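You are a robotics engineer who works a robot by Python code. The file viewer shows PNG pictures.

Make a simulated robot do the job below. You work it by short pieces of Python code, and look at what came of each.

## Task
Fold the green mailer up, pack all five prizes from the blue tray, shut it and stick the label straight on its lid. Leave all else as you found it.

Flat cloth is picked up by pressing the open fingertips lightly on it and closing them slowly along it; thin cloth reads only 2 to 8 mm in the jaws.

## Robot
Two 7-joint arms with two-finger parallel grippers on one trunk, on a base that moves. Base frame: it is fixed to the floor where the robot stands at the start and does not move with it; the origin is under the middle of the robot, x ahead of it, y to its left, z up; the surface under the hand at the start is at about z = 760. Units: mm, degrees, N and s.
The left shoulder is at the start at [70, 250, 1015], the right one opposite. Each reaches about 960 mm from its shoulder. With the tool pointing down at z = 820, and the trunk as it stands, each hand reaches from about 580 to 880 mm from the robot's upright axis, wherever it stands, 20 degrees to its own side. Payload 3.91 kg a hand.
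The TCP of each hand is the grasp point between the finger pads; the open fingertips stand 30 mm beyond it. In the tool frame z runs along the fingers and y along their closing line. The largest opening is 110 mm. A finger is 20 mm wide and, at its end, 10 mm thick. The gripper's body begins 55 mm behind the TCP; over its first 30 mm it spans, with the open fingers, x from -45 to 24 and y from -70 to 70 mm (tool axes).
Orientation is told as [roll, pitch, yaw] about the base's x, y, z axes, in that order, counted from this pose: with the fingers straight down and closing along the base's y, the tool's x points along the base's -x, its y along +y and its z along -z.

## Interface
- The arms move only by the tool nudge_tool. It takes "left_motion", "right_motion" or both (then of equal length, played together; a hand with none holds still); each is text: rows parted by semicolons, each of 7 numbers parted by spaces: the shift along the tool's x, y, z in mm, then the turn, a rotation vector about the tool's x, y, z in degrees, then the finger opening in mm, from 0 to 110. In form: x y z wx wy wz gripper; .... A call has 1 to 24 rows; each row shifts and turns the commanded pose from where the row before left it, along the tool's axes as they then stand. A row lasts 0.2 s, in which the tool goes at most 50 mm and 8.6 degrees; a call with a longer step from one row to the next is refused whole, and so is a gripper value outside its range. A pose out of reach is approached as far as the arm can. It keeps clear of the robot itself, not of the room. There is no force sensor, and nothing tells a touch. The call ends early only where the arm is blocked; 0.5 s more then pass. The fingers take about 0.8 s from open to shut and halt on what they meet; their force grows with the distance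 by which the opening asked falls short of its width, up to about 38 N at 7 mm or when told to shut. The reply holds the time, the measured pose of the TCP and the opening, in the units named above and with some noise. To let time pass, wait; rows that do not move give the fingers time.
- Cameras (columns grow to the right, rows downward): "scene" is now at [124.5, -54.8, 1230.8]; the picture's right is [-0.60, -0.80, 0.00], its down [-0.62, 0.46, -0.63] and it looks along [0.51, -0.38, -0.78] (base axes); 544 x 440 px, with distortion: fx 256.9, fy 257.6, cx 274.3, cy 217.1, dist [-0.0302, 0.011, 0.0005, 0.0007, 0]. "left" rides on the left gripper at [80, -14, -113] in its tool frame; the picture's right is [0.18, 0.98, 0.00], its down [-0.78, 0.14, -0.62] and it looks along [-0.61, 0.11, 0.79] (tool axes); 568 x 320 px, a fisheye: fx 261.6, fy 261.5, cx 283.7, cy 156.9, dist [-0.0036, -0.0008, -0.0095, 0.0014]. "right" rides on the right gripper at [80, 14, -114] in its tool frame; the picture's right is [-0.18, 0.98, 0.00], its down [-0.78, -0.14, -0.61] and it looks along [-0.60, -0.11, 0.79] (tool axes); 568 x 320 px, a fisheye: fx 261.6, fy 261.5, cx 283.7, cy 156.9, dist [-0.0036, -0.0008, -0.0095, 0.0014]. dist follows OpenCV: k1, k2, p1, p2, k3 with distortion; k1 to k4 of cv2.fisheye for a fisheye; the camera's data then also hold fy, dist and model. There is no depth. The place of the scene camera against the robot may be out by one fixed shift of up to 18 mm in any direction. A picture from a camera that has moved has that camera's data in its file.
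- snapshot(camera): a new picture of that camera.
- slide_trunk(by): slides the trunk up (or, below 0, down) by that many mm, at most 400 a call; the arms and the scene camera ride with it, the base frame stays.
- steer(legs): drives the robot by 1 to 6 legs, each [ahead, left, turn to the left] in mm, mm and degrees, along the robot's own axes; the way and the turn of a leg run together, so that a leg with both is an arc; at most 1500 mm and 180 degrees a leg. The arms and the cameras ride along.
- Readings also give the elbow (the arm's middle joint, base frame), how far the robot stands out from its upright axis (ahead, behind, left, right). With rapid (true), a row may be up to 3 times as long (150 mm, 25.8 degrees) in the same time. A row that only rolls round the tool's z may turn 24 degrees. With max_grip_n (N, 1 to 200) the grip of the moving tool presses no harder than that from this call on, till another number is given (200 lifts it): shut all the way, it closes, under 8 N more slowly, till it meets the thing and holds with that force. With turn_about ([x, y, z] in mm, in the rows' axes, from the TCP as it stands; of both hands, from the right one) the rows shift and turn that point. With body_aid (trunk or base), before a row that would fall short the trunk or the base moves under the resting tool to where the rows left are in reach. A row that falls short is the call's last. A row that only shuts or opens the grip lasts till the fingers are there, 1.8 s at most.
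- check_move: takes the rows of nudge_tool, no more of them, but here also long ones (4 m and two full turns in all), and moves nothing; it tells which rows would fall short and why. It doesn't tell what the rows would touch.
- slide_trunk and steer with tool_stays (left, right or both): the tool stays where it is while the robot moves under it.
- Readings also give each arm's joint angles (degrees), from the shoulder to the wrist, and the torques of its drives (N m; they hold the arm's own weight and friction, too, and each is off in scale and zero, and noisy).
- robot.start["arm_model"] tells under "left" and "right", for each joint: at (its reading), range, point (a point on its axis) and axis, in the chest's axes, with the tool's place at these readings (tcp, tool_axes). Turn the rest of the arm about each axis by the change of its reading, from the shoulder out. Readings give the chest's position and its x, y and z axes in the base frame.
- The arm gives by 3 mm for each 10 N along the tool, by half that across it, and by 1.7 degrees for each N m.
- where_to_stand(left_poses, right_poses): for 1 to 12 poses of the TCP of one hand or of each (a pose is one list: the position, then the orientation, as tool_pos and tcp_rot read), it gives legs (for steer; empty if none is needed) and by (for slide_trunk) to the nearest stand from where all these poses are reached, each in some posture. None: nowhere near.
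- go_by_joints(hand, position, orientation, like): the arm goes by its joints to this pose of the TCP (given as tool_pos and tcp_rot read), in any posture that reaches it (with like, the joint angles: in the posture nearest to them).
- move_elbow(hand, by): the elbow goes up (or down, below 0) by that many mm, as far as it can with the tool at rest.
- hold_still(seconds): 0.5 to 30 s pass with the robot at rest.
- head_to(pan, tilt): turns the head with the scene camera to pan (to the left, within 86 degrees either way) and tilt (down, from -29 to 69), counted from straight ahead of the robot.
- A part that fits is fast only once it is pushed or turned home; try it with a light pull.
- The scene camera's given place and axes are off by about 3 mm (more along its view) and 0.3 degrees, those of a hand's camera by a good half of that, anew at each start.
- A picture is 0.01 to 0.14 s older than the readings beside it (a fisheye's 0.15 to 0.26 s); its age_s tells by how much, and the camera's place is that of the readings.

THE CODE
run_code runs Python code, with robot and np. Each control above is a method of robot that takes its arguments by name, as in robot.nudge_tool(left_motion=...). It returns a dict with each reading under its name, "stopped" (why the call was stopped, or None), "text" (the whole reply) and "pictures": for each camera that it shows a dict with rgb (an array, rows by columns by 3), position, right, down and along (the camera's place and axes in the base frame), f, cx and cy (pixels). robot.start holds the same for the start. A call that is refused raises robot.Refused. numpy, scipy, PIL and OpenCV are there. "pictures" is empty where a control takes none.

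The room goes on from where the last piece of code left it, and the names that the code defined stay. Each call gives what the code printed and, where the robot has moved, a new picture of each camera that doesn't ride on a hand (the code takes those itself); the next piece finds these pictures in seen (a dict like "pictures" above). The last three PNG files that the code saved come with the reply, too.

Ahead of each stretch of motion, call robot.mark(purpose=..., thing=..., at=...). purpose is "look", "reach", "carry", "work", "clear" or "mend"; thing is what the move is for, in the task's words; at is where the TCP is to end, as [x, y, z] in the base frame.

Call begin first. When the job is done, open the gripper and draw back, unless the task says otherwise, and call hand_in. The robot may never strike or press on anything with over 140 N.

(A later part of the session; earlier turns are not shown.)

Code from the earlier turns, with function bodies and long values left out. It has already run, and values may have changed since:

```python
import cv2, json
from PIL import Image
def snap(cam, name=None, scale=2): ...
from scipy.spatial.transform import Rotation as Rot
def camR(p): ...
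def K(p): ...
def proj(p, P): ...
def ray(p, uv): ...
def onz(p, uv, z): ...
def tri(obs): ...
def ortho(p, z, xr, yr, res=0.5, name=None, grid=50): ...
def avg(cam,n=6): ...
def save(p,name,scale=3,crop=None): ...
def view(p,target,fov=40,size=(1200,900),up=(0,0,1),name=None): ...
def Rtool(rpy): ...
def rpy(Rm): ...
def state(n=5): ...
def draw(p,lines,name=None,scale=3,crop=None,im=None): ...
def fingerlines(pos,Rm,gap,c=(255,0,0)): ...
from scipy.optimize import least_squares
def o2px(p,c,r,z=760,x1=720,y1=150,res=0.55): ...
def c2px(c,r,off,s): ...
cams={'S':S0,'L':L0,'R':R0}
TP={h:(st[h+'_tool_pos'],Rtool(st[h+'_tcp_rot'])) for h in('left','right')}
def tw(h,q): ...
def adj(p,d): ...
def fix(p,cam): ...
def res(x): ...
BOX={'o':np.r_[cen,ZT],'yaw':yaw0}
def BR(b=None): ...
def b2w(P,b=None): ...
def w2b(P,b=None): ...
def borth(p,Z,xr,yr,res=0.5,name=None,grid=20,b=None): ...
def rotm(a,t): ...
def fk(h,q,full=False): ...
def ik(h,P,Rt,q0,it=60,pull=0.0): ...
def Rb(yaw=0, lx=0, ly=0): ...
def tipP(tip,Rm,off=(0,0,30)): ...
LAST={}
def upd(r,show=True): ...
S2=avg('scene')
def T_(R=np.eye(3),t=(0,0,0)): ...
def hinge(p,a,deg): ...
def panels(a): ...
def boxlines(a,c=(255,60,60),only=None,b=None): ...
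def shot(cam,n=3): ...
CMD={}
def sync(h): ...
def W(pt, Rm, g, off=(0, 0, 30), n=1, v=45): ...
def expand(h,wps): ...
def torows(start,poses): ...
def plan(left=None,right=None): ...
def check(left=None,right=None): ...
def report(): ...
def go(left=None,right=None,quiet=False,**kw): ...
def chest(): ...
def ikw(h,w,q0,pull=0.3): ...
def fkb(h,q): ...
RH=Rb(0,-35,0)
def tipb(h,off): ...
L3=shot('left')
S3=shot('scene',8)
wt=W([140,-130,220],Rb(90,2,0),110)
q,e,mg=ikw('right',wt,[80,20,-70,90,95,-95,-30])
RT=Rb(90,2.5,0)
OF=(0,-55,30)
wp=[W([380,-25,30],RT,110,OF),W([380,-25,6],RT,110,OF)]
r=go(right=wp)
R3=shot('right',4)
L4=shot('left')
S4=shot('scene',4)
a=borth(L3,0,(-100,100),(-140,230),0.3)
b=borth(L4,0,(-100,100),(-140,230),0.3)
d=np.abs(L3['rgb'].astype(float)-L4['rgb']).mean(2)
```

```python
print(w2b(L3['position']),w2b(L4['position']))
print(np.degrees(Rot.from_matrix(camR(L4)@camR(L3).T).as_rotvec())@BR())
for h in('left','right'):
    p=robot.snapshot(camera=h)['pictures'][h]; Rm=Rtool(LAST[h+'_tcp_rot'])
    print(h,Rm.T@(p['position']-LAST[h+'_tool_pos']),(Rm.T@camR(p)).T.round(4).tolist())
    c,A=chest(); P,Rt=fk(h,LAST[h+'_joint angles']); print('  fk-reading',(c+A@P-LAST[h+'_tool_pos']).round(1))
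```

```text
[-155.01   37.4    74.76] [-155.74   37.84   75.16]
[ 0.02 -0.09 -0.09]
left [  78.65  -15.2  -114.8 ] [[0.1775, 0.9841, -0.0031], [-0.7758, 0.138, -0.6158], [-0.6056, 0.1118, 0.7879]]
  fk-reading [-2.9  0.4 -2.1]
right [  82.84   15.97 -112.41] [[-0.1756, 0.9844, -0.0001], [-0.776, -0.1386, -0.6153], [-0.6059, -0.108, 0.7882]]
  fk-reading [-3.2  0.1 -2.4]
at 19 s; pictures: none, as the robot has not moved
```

```python
HE={}
for h in('left','right'):
    q=fix(cams[h[0].upper()],h); HE[h]=(TP[h][1].T@(q['position']-TP[h][0]),TP[h][1].T@camR(q))
def poseof(p,h):
    Rm=camR(p)@HE[h][1].T; U,_,Vt=np.linalg.svd(Rm); Rm=U@Vt
    return p['position']-Rm@HE[h][0],Rm
def true(h): return poseof(fix(robot.snapshot(camera=h)['pictures'][h],h),h)
def tipb(h,off):
    P,Rm=true(h); return w2b(P+Rm@np.asarray(off,float))
def report():
    for h in('left','right'):
        P,Rm=true(h); e=(P-CMD[h]['P'])@BR(); e2=(LAST[h+'_tool_pos']-CMD[h]['P'])@BR()
        er=np.degrees(Rot.from_matrix(Rm@CMD[h]['R'].T).as_rotvec())@BR()
        print(f" {h}: tip",w2b(P+Rm@[0,0,30]).round(1),'err',e.round(1),er.round(1),'rd',e2.round(1),'gap',LAST[h+'_finger_gap'],'q',LAST[h+'_joint angles'].round(0),'tau',LAST[h+'_joint torques'].round(1),'elb',w2b(LAST[h+'_elbow']).round(0))
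report()
print(tipb('left',(10,50,30)),tipb('left',(10,-50,30)),tipb('right',OF))
```

```text
left: tip [-10.   52.1   4. ] err [ 1.5 -2.9  1.6] [-0.1 -0.6  0.1] rd [ 0.9 -1.5  3. ] gap 90.3 q [  73.   20. -116.  124.   26.  -90.  117.] tau [12.7  1.   3.5  4.8  1.   0.2 -0. ] elb [-21. 385. 291.]
 right: tip [325.8 -22.2   8.8] err [0.6 2.8 0.4] [ 0.  -0.1  0.2] rd [1.9 3.4 0.5] gap 109.9 q [  77.  -14. -106.    5.  102.  -78.  -72.] tau [27.9 -2.   1.  -1.5  0.1 -0.1 -0. ] elb [ -15. -118.  312.]
[-18.22 102.03  -1.91] [-18.1    2.03  -1.71] [380.72 -21.99   6.57]
at 19 s; pictures: none, as the robot has not moved
```

```python
robot.mark(purpose="reach", thing="green mailer (far edge of the lid's flap)", at=W([371,-25,-5],RT,110,OF)['P'].round().tolist())
r=go(left=[W([-20,55,-5],RH,90,(10,0,30),n=2)],right=[W([377,-25,-2],RT,110,OF),W([375.5,-25,-5.3],RT,110,OF),W([371,-25,-5.3],RT,110,OF,n=2)])
print(tipb('right',OF),tipb('right',(0,55,30)),tipb('left',(10,0,30)))
R4=shot('right',4); save(R4,'b.png',8,(110,90,260,180)); _=borth(R4,0,(280,400),(-130,60),0.15,'c.png',10)
```

```text
t 20.1 rows 4
 left: tip [-10.1  52.1   3.9] err [ 1.4 -2.8  3. ] [-0.2 -0.6  0. ] rd [ 0.8 -1.5  4.4] gap 90.0 q [  74.   20. -115.  124.   26.  -90.  117.] tau [12.3  1.   2.7  4.   1.7 -0.1  0.1] elb [-22. 386. 289.]
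 right: tip [320.4 -21.6   0.1] err [4.  3.2 3. ] [ 0.4 -0.8  0. ] rd [ 4.3 -1.   2.5] gap 109.9 q [  77.   -6. -102.   21.   96.  -76.  -63.] tau [22.2 -1.   2.2 -0.4  0.4 -1.2  0.1] elb [  -4. -173.  314.]
[375.42 -21.55  -1.47] [265.47 -21.61   1.7 ] [-18.24  52.1   -1.89]
at 20 s; pictures: scene, b.png, c.png
```

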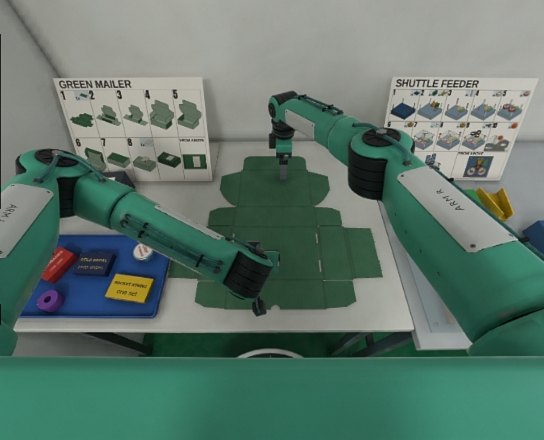

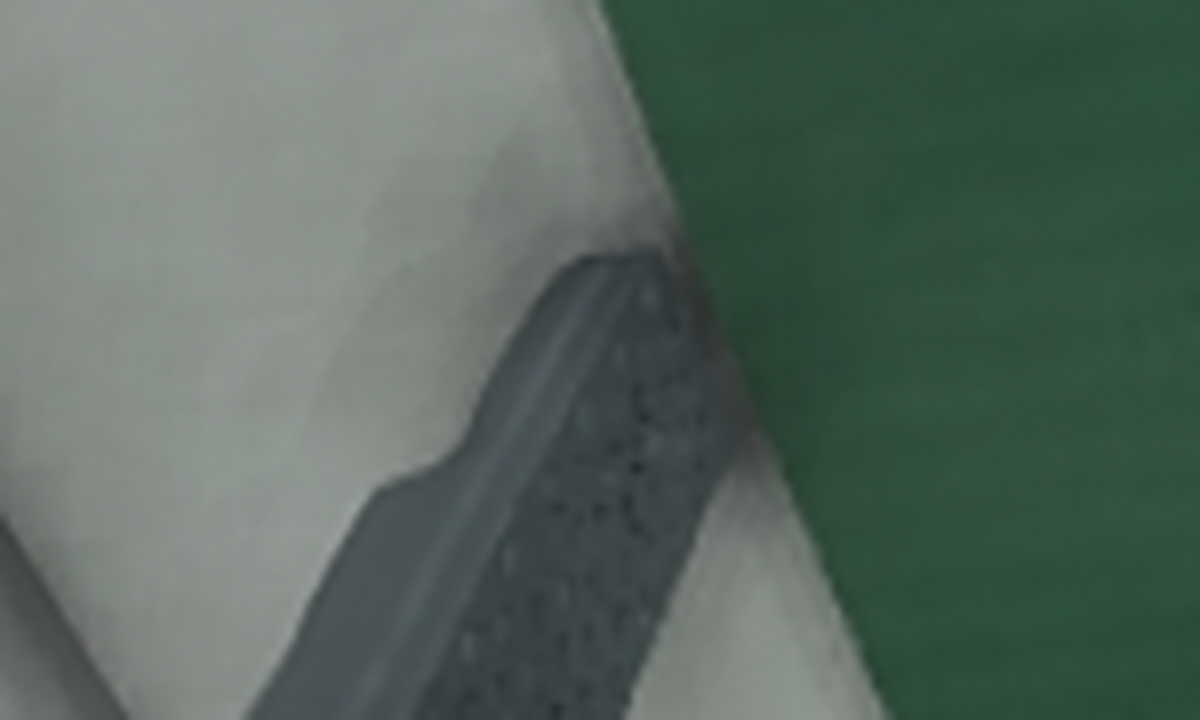

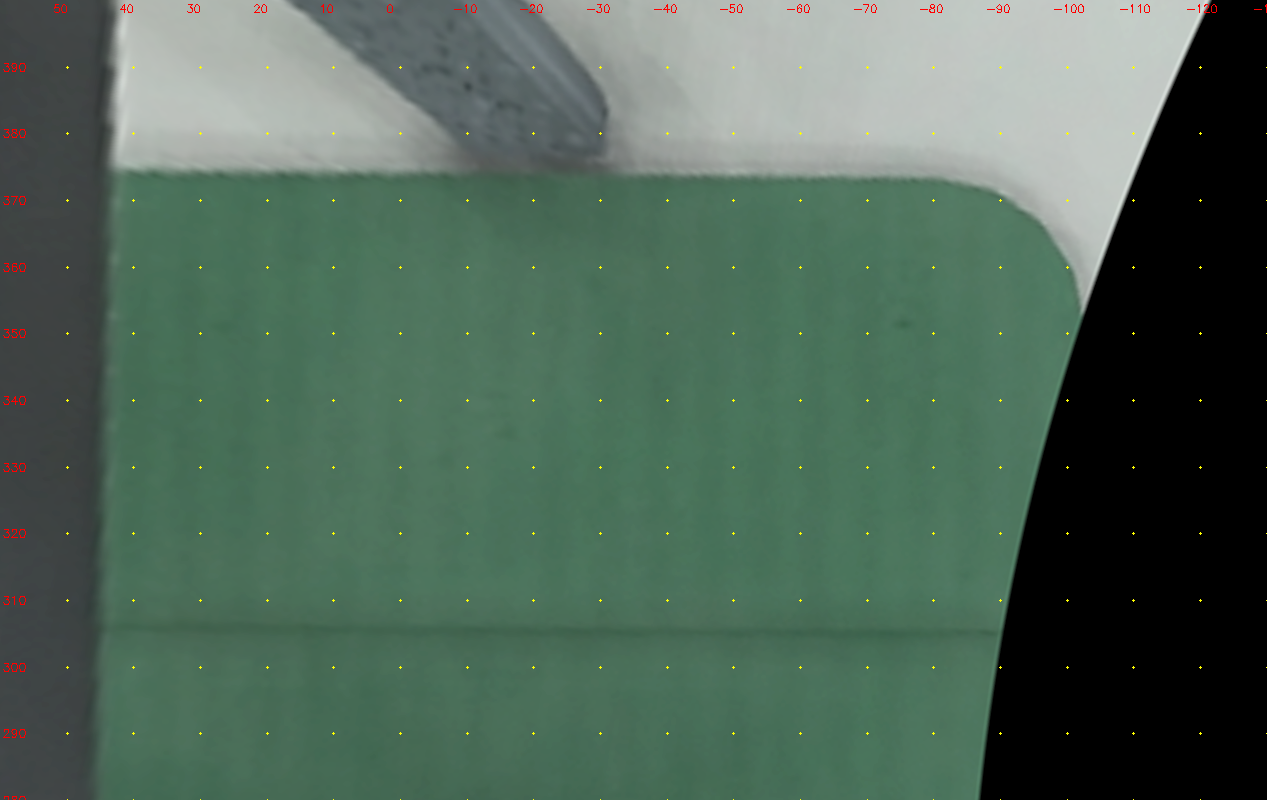

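```python
robot.mark(purpose="work", thing="green mailer (raise the lid and back wall)", at=W([361,-25,28],RT,110,OF)['P'].round().tolist())
wp=[W([371,-25,-2.6],RT,110,OF),W([369.7,-25,-2.4],RT,110,OF,n=2),W([369.2,-25,2],RT,110,OF),W([368.2,-25,9],Rb(90,4,0),110,OF),W([365.7,-25,18],Rb(90,6,0),110,OF),W([361,-25,28],Rb(90,8,0),110,OF)]
r=go(right=wp)
print(tipb('right',OF))
R5=shot('right'); _=draw(R5,boxlines({}),'a.png',3); L5=shot('left'); _=draw(L5,boxlines({}),'b.png',2)
```

```text
t 22.0 rows 7
 left: tip [-13.7  53.    4.5] err [-2.  -1.9  3.7] [-0.1 -0.1 -0.2] rd [-1.6 -1.3  5.6] gap 90.2 q [  74.   20. -115.  125.   26.  -90.  117.] tau [15.   1.2  4.7  0.7  0.4  0.1  0.1] elb [-20. 387. 289.]
 right: tip [312.  -23.4  37. ] err [4.9 1.6 1.4] [-0.2 -1.  -0.5] rd [ 4.6 -1.2  0.5] gap 109.9 q [ 80.  -8. -99.  17.  97. -84. -65.] tau [24.3 -5.6  3.8  2.   1.6 -1.8 -0.2] elb [  -3. -157.  327.]
[366.58 -23.91  30.24]
at 22 s; pictures: scene, a.png, b.png
```

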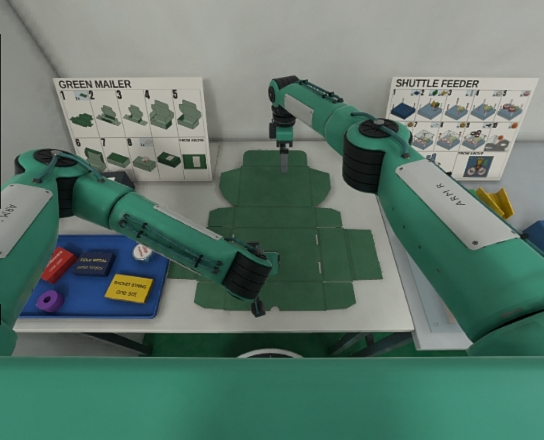

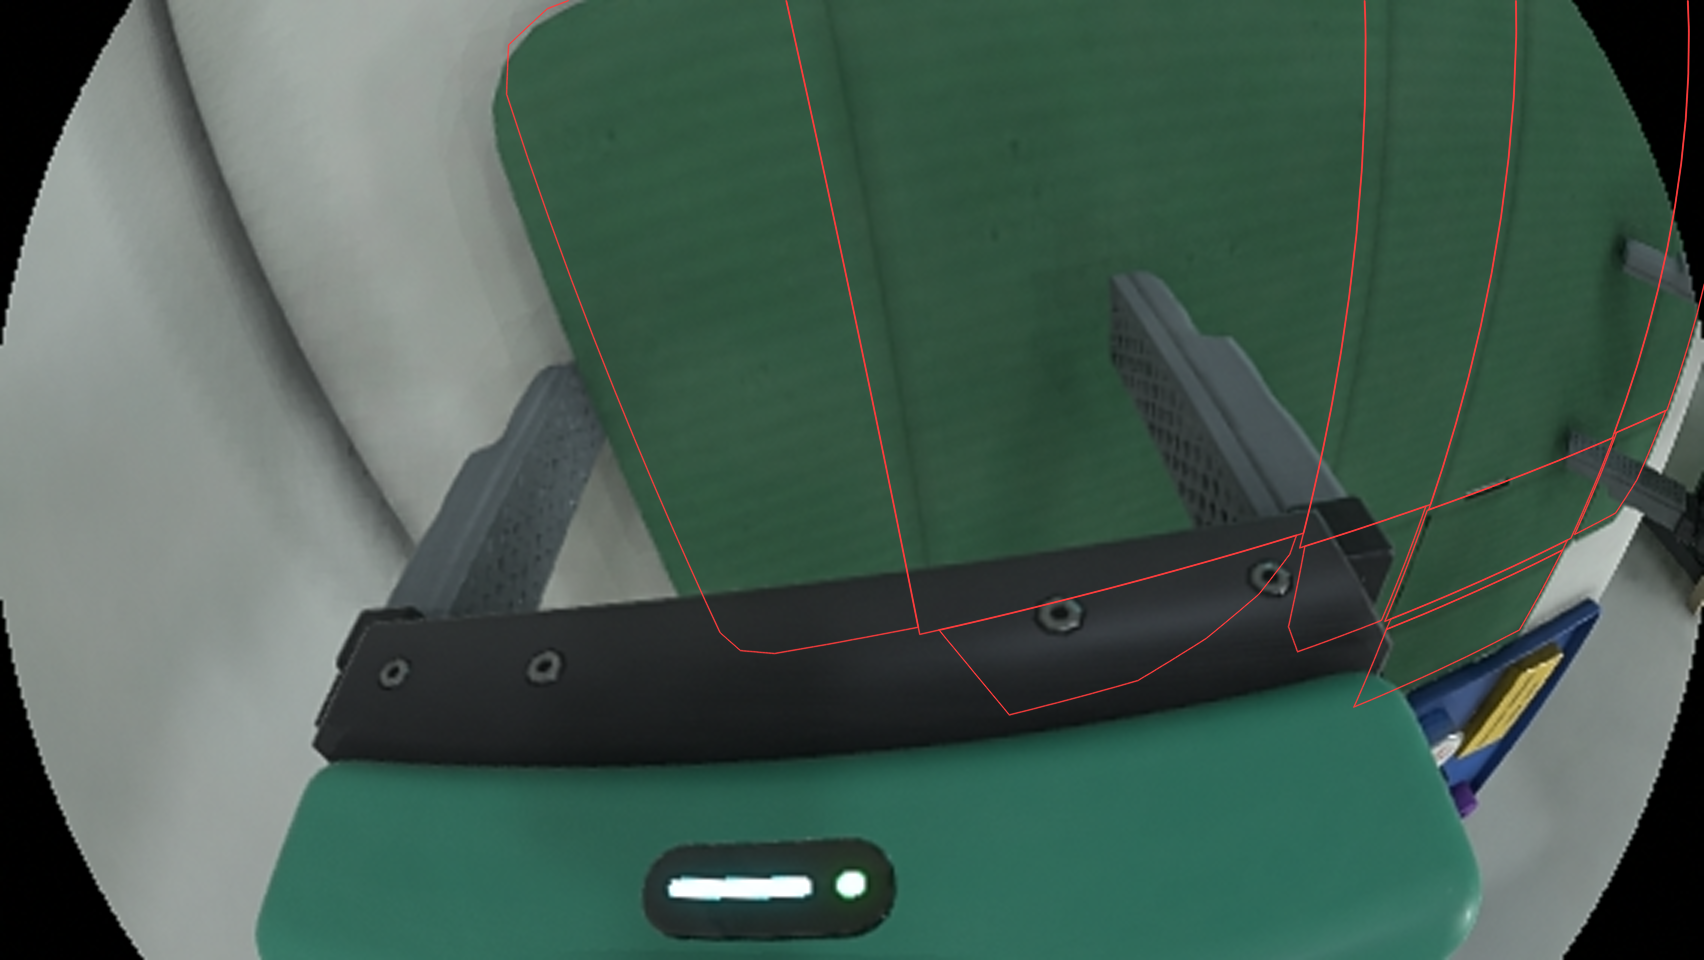

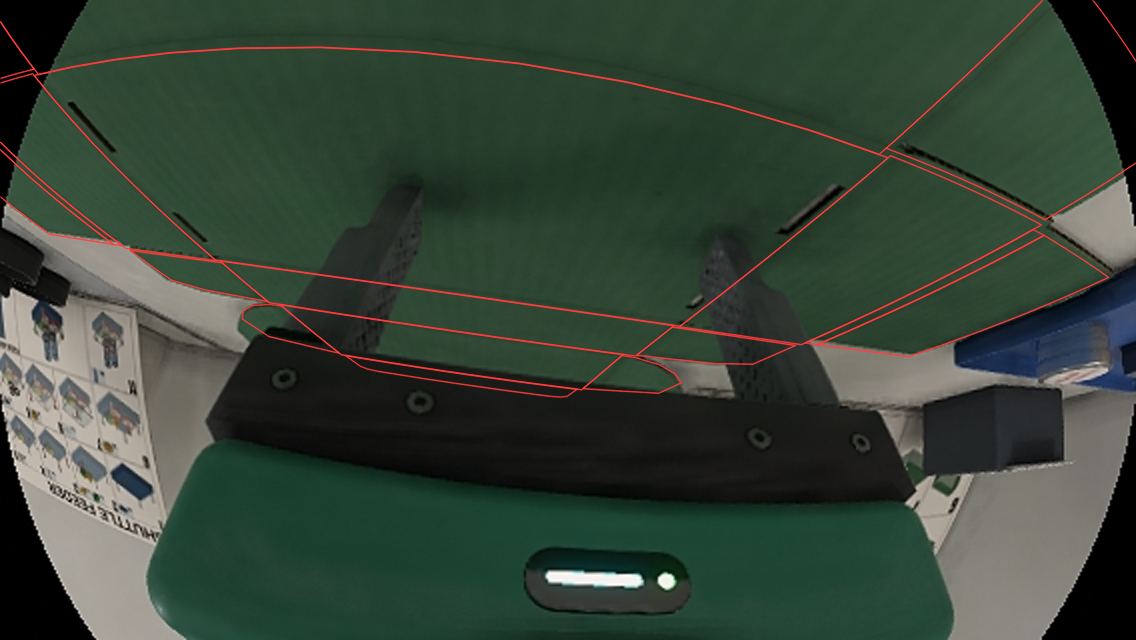

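```python
def segd(p,A,B,uv):
    P=proj(p,np.linspace(A,B,60)); ok=P[:,0]>-5000; P=P[ok]
    a=P[:-1]; d=P[1:]-a; t=np.clip(((uv-a)*d).sum(1)/np.maximum((d*d).sum(1),1e-9),0,1); e=uv-(a+t[:,None]*d)
    i=np.argmin((e*e).sum(1)); return np.sign(np.cross(d[i],e[i]))*np.linalg.norm(e[i])
def fit(obs,free,a0,pose=('dx','dy','dyaw'),pri=(5,5,1),b0=None):
    # obs: (picture, panel, vertex or (v0,v1), pixel)
    b0=b0 or BOX
    def mk(x):
        a={**a0,**dict(zip(free,x))}; d=dict(zip(pose,x[len(free):]))
        b={'o':b0['o']+BR(b0)@[d.get('dx',0),d.get('dy',0),d.get('dz',0)],'yaw':b0['yaw']+d.get('dyaw',0)}; return a,b
    def res(x):
        a,b=mk(x); P=panels(a); o=[]
        for p,n,v,uv in obs:
            uv=np.asarray(uv,float)
            if isinstance(v,tuple): o.append(segd(p,b2w(P[n][v[0]],b),b2w(P[n][v[1]],b),uv))
            else: o+=list(proj(p,[b2w(P[n][v],b)])[0]-uv)
        return np.r_[o,x[len(free):]/np.array(pri[:len(pose)]),(x[:len(free)]-[a0.get(k,0) for k in free])/60]
    s=least_squares(res,np.r_[[a0.get(k,0) for k in free],np.zeros(len(pose))].astype(float),x_scale=1.0,diff_step=None)
    print(dict(zip(list(free)+list(pose),s.x.round(1))),'res',s.fun[:-len(s.x)].round(1)); return mk(s.x)
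def px(c,r,s=3,off=(0,0)): return c2px(c,r,off,s)
obs=[(R5,'tuck',(3,4),px(530,240)),(R5,'tuck',(3,4),px(680,595)),(R5,'tuck',(0,7),px(838,60)),(R5,'tuck',(0,7),px(920,530)),
     (R5,'lid',(0,3),px(1388,100)),(R5,'lid',(0,3),px(1345,440)),(R5,'base',(1,2),px(1525,60)),(R5,'base',(1,2),px(1470,380)),
     (L5,'base',(0,3),px(600,72,2)),(L5,'base',(0,3),px(200,57,2)),(L5,'oL',3,px(1053,221,2))]
a,b=fit(obs,['back','lid','tuck'],dict(back=4,lid=0,tuck=3))
_=draw(R5,boxlines(a,b=b),'a.png',3)
```

```text
{'back': np.float64(7.5), 'lid': np.float64(5.6), 'tuck': np.float64(-23.0), 'dx': np.float64(-0.5), 'dy': np.float64(4.2), 'dyaw': np.float64(0.6)} res [-0.9  1.1 -1.7  2.3 -0.2  0.2 -3.4 -0.4 -0.6  3.6 -1.1  1.5]
at 22 s; pictures: a.png
```

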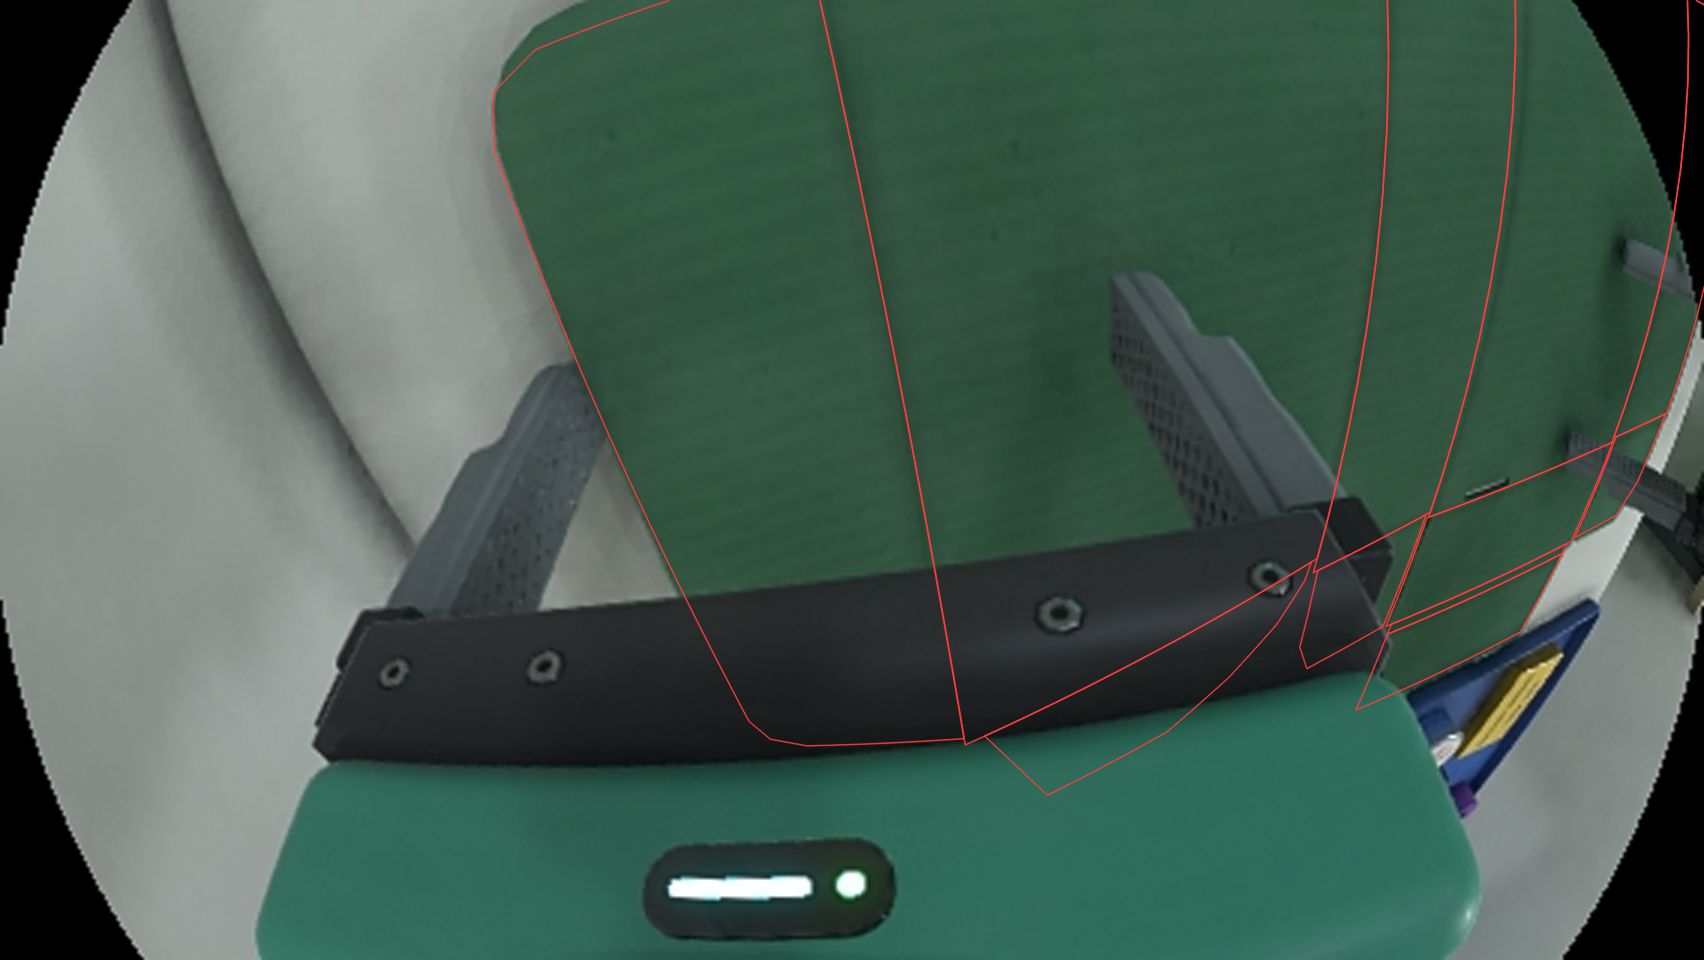

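```python
def arcB(th,r,L=0,Y=-25,g=110):
    t=np.radians(th); return W([79+r*np.cos(t),Y,r*np.sin(t)],Rb(90,L,0),g,(0,-g/2,30))
wp=[arcB(*a) for a in[(11,285,8),(18,286,8),(26,286,8),(34,286,7),(42,286,6),(50,285,4),(58,284,2),(66,280,0),(74,273,0),(82,265,0),(90,260,0)]]
check(right=wp)
robot.mark(purpose="work", thing="green mailer (raise the lid and back wall)", at=wp[-1]['P'].round().tolist())
r=go(right=wp)
R6=shot('right'); L6=shot('left'); S6=shot('scene')
A=dict(back=90)
_=draw(R6,boxlines(A),'a.png',3); _=draw(L6,boxlines(A),'b.png',2); _=draw(S6,boxlines(A),'c.png',4,(110,40,440,340))
```

```text
11 rows: every row is in reach
t 25.1 rows 11
 left: tip [-13.9  53.1   4.4] err [-2.1 -1.8  3.7] [-0.1 -0.1 -0.1] rd [-1.7 -1.3  5.6] gap 90.2 q [  74.   20. -115.  125.   26.  -90.  117.] tau [14.8  0.4  4.4  1.5  0.4  0.2  0. ] elb [-23. 387. 285.]
 right: tip [ 22.5 -23.8 259.9] err [-1.5  1.1 -0.1] [ 0.1  0.1 -0.2] rd [-1.  -1.6 -0.5] gap 109.9 q [103.  26. -94. 112. 102. -88.  -5.] tau [19.9 -0.7  8.8 -2.1  0.2 -0.1 -0. ] elb [ -34. -393.  489.]
at 25 s; pictures: scene, a.png, b.png, c.png
```

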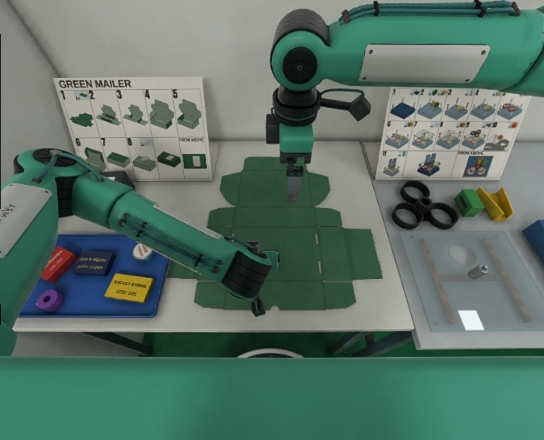

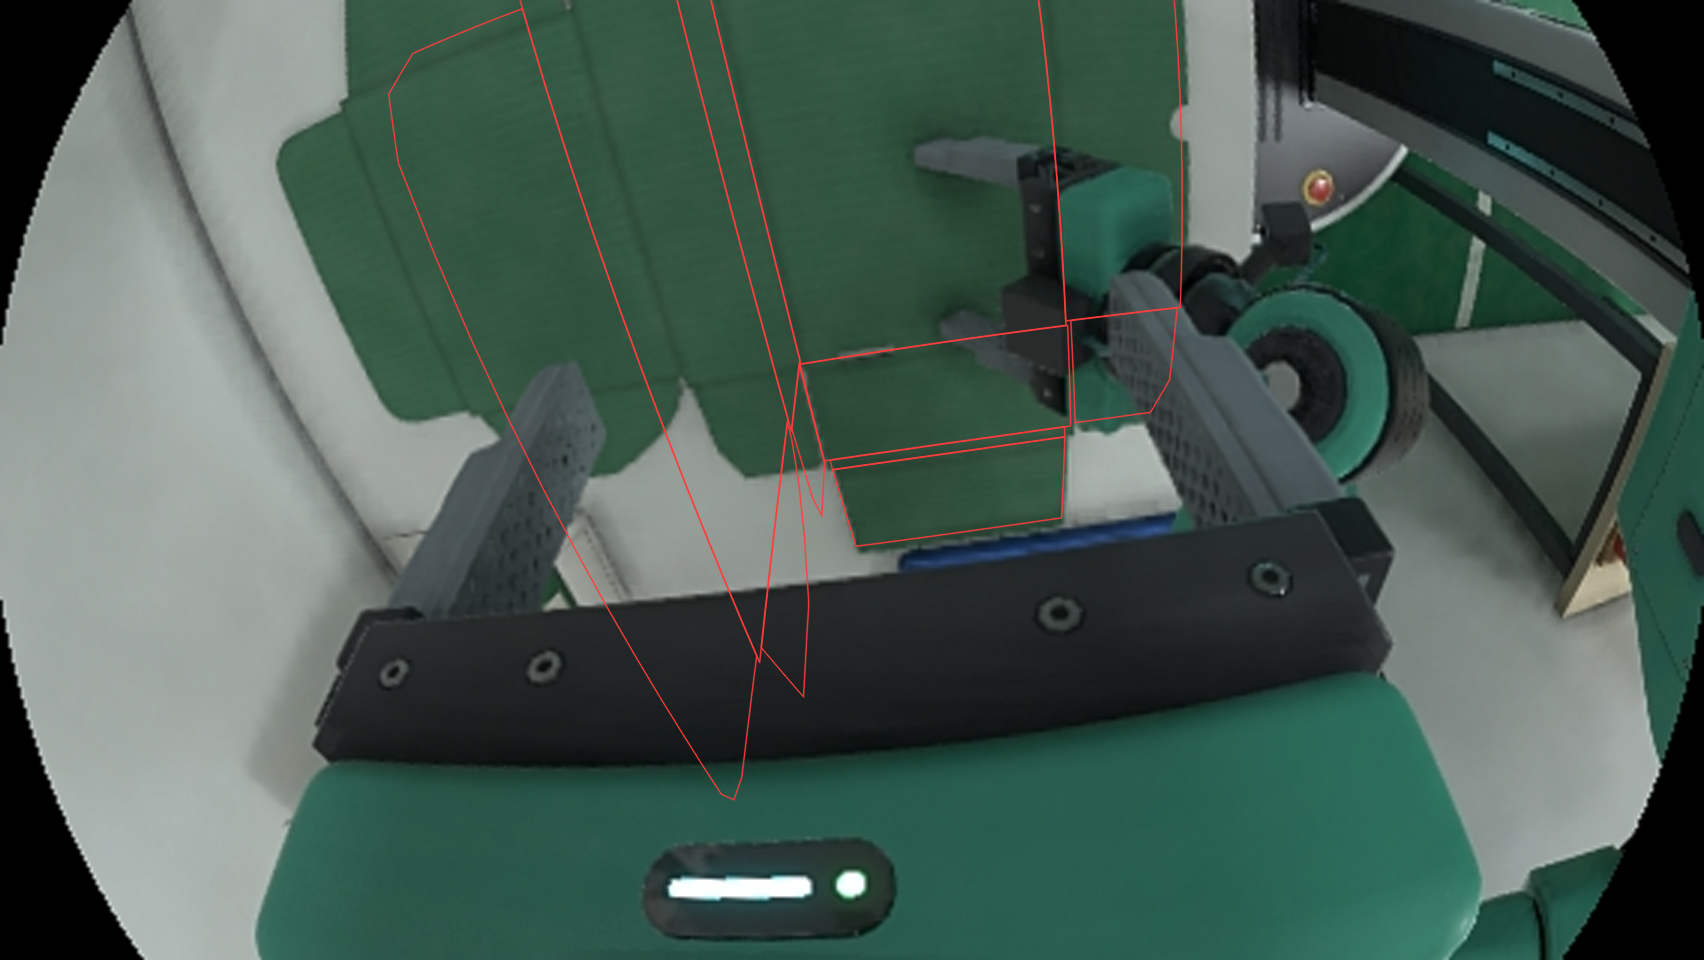

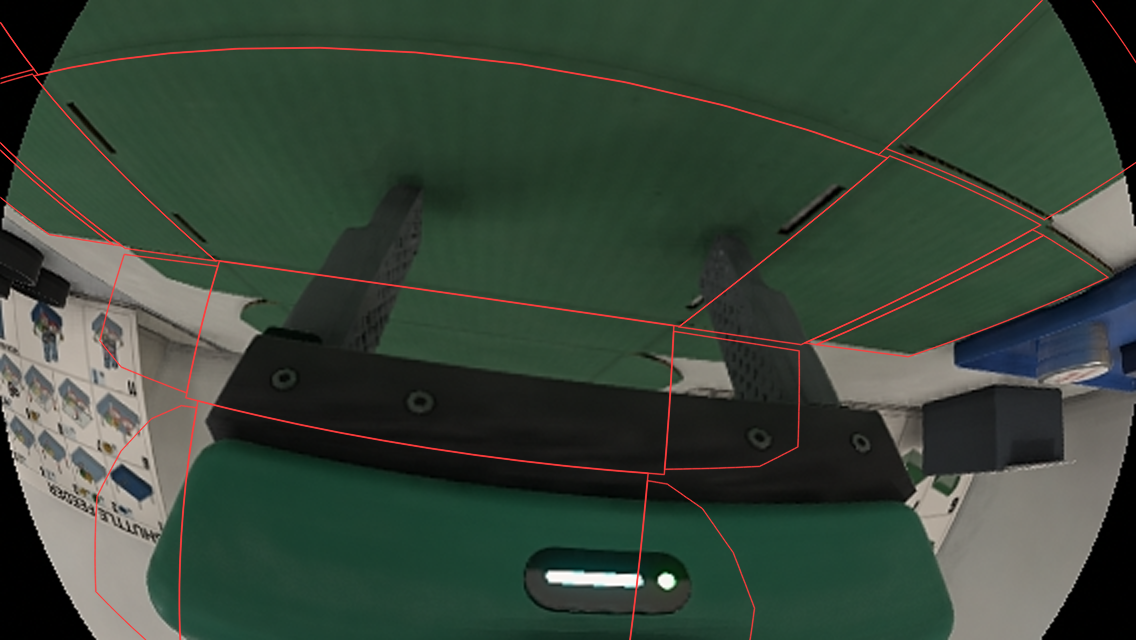

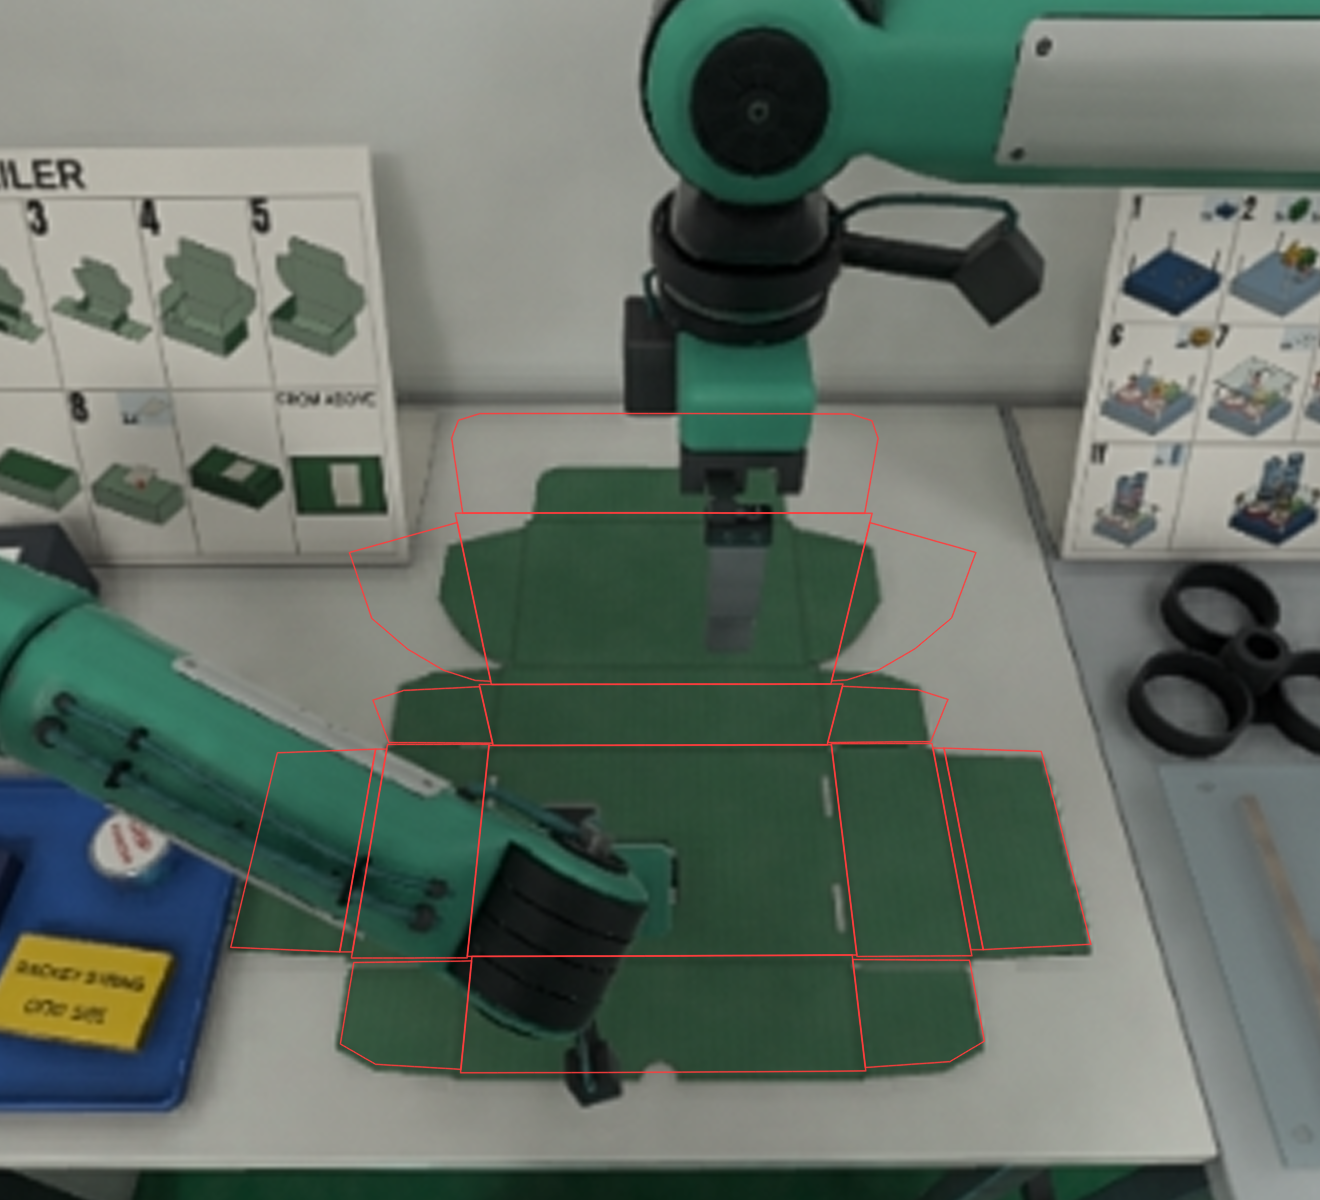

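```python
def greenmask(p):
    a=p['rgb'].astype(float); r_,g_,b_=a[...,0],a[...,1],a[...,2]
    return (g_-r_)/(g_+8)
_=borth(R6,0,(-180,400),(-200,300),0.45,'a.png')
_=borth(S6,0,(-180,400),(-300,300),0.45,'b.png')
Image.fromarray(np.hstack([cv2.resize(p['rgb'][100:165,165:225],None,fx=12,fy=12,interpolation=cv2.INTER_CUBIC) for p in(R4,R5)])).save('c.png')
```

```text
at 25 s; pictures: a.png, b.png, c.png
```

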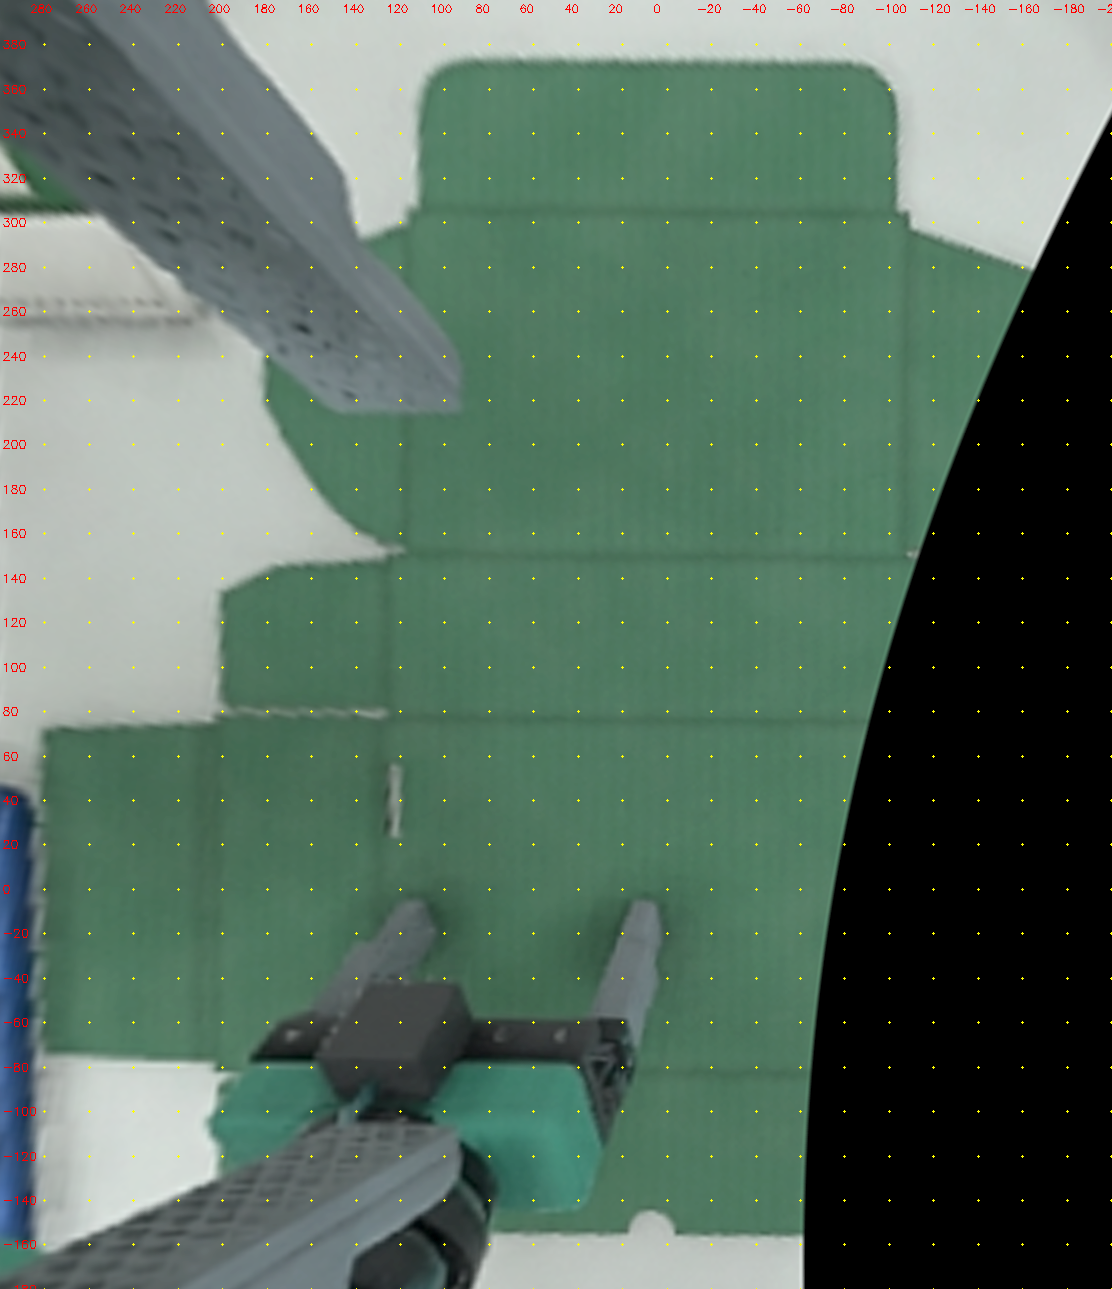

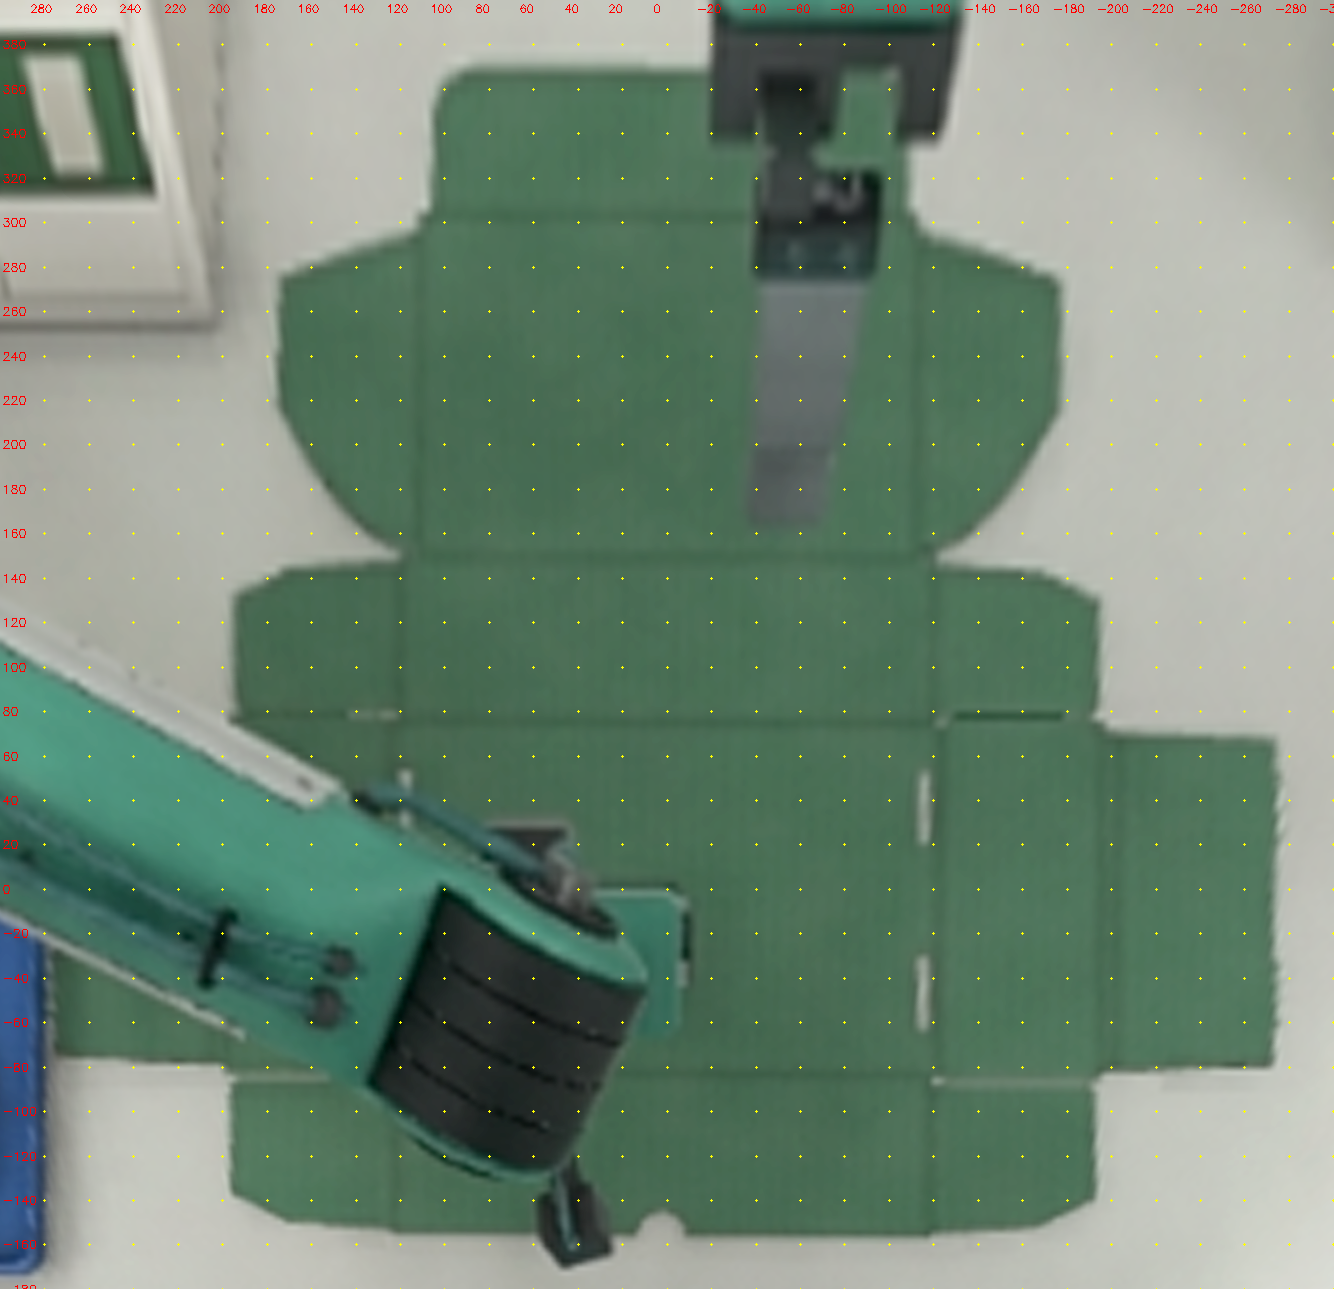

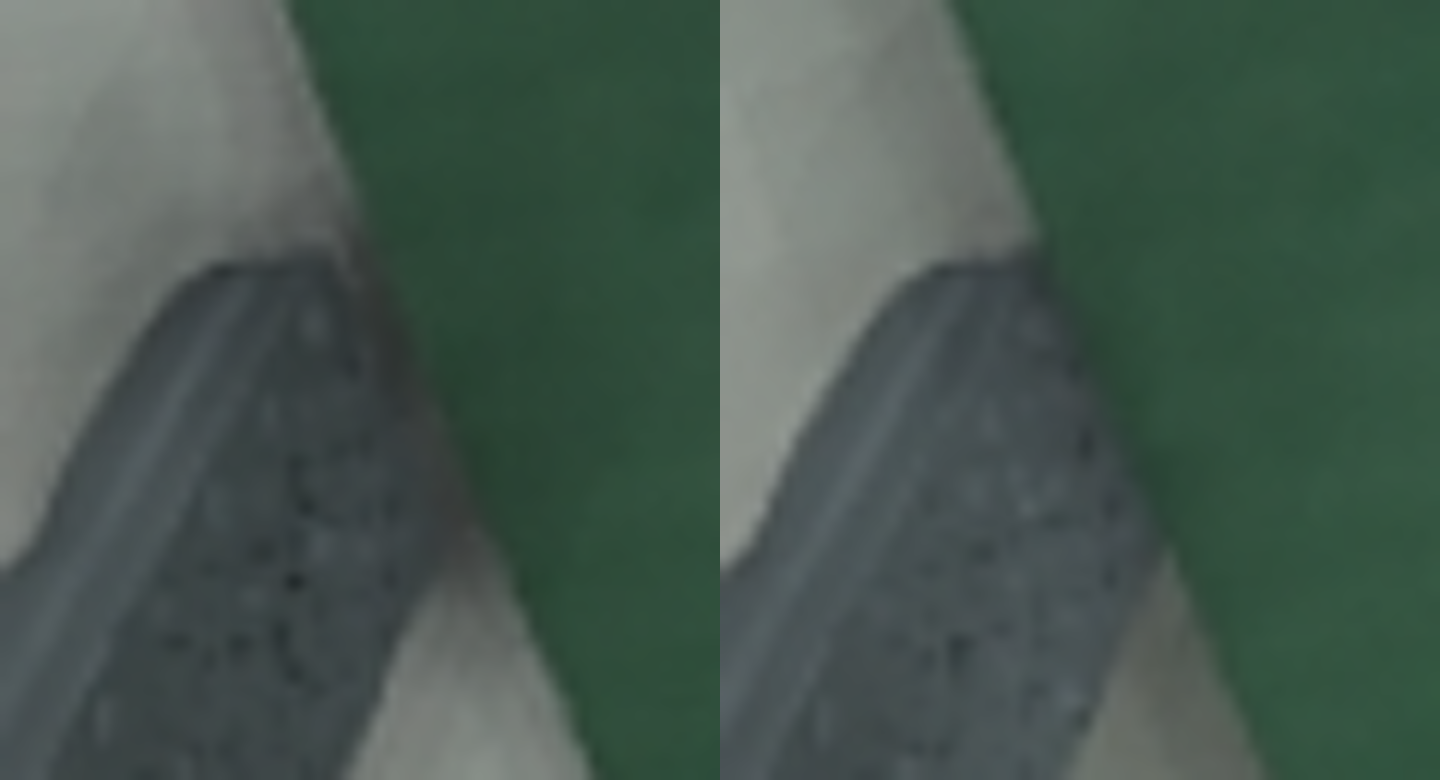

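```python
BOX={'o':b2w([-3.3,0,0]),'yaw':BOX['yaw']-0.2}
def tuckarc(th,Rr=61,zn=3.0,Y=-25):
    t=np.radians(th); z=-2+Rr*np.sin(t); L=-np.degrees(np.arcsin((z-zn)/120))
    return W([306.5+Rr*np.cos(t),Y,z],Rb(90,L,0),110,OF)
wp=[W([378,-25,25],RT,110,OF),W([378,-25,2],RT,110,OF),W([377,-25,-2.5],RT,110,OF,n=2)]
robot.mark(purpose="mend", thing="green mailer (take the flap's edge again)", at=wp[-1]['P'].round().tolist())
r=go(right=wp)
R7=shot('right'); _=borth(R7,0,(280,400),(-130,60),0.15,'c.png',10); print(tipb('right',OF))
```

```text
t 28.0 rows 12
 left: tip [-9.8 53.8  4.4] err [-1.2 -1.1  3.6] [-0.2 -0.3  0. ] rd [-1.4 -1.3  5.6] gap 90.2 q [  73.   20. -116.  124.   26.  -90.  117.] tau [14.1  0.5  4.4  1.6  0.8 -0.1  0.2] elb [-21. 389. 295.]
 right: tip [322.4 -23.2   0.9] err [0.4 1.8 1. ] [-0.1  0.1 -0. ] rd [ 3.1 -0.   0.8] gap 109.8 q [ 76.  -9. -98.  14.  93. -78. -66.] tau [26.6 -1.2  2.1 -0.8 -0.1  0.2 -0. ] elb [  -4. -150.  310.]
[377.35 -23.26  -1.52]
at 28 s; pictures: scene, c.png
```

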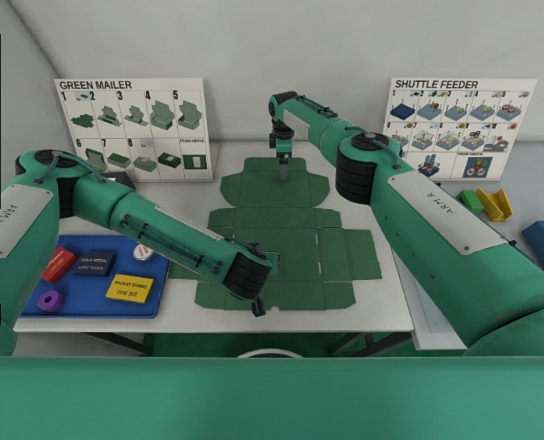

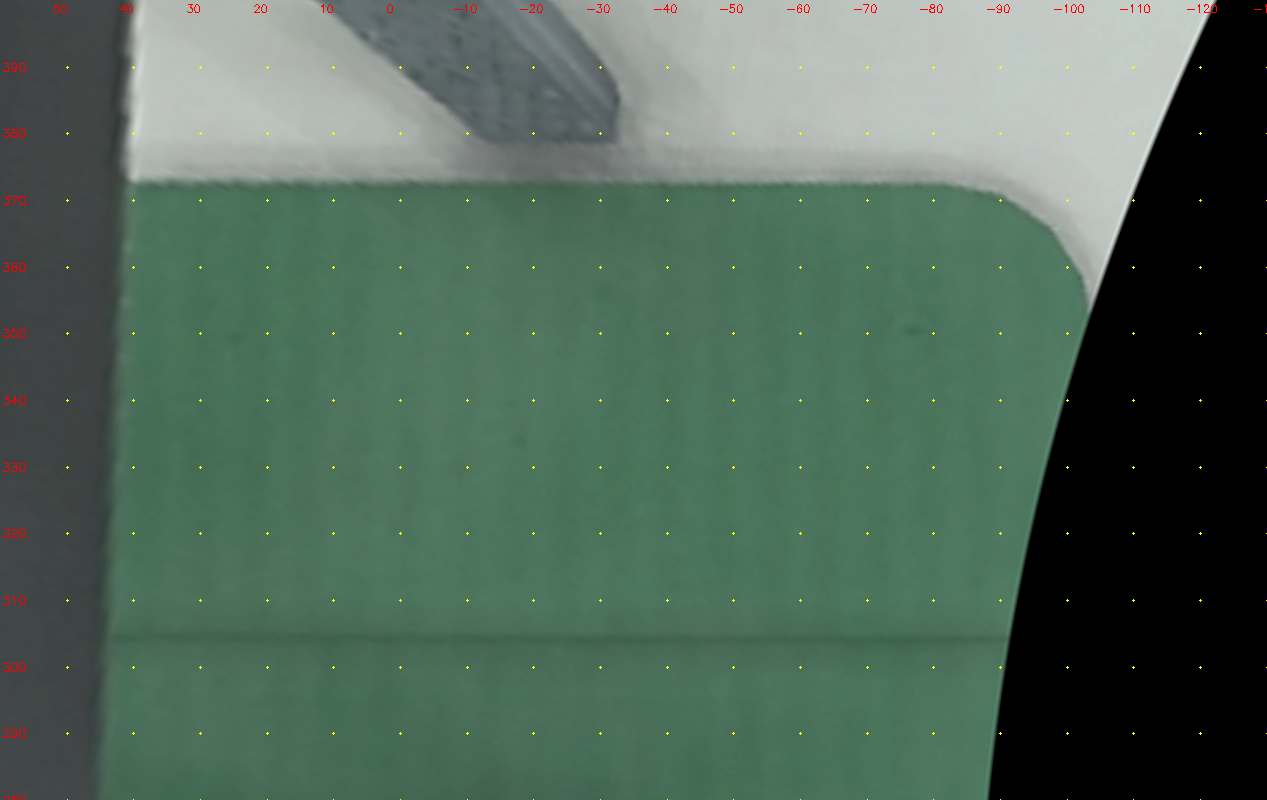

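```python
def tuckarc(th,Rr=62.3,zn=3.0,Y=-25):
    t=np.radians(th); z=-2.3+Rr*np.sin(t); L=-np.degrees(np.arcsin((z-zn)/120))
    return W([302.7+Rr*np.cos(t),Y,z],Rb(90,L,0),110,OF)
wp=[W([370,-25,-2.8],RT,110,OF),W([365,-25,-2.8],RT,110,OF,n=2)]+[tuckarc(t) for t in(4,10,18,27,36,45,54,63,72,80)]
robot.mark(purpose="work", thing="green mailer (fold the lid's end flap up)", at=wp[-1]['P'].round().tolist())
r=go(right=wp)
R8=shot('right'); S8=shot('scene'); A=dict(tuck=80); print(tipb('right',OF))
_=draw(R8,boxlines(A),'a.png',3); _=draw(S8,boxlines(A),'c.png',5,(150,80,400,260))
```

```text
t 31.0 rows 13
 left: tip [-10.3  53.4   5.1] err [-1.7 -1.5  4.3] [-0.1 -0.1 -0.1] rd [-2.5 -1.4  5.9] gap 90.3 q [  74.   20. -115.  125.   27.  -90.  117.] tau [14.7  0.4  5.4  2.5  0.2 -0.1  0.1] elb [-18. 389. 285.]
 right: tip [263.3 -22.7  33.6] err [-1.4  2.2  0.3] [0.3 0.3 0. ] rd [ 0.3  0.5 -0.4] gap 110.0 q [  87.   16. -112.   82.   60.  -58.  -10.] tau [24.4 -1.1  8.6 -0.4 -0.2  0.1 -0.1] elb [   0. -327.  372.]
[312.1  -22.82  59.07]
at 31 s; pictures: scene, a.png, c.png
```

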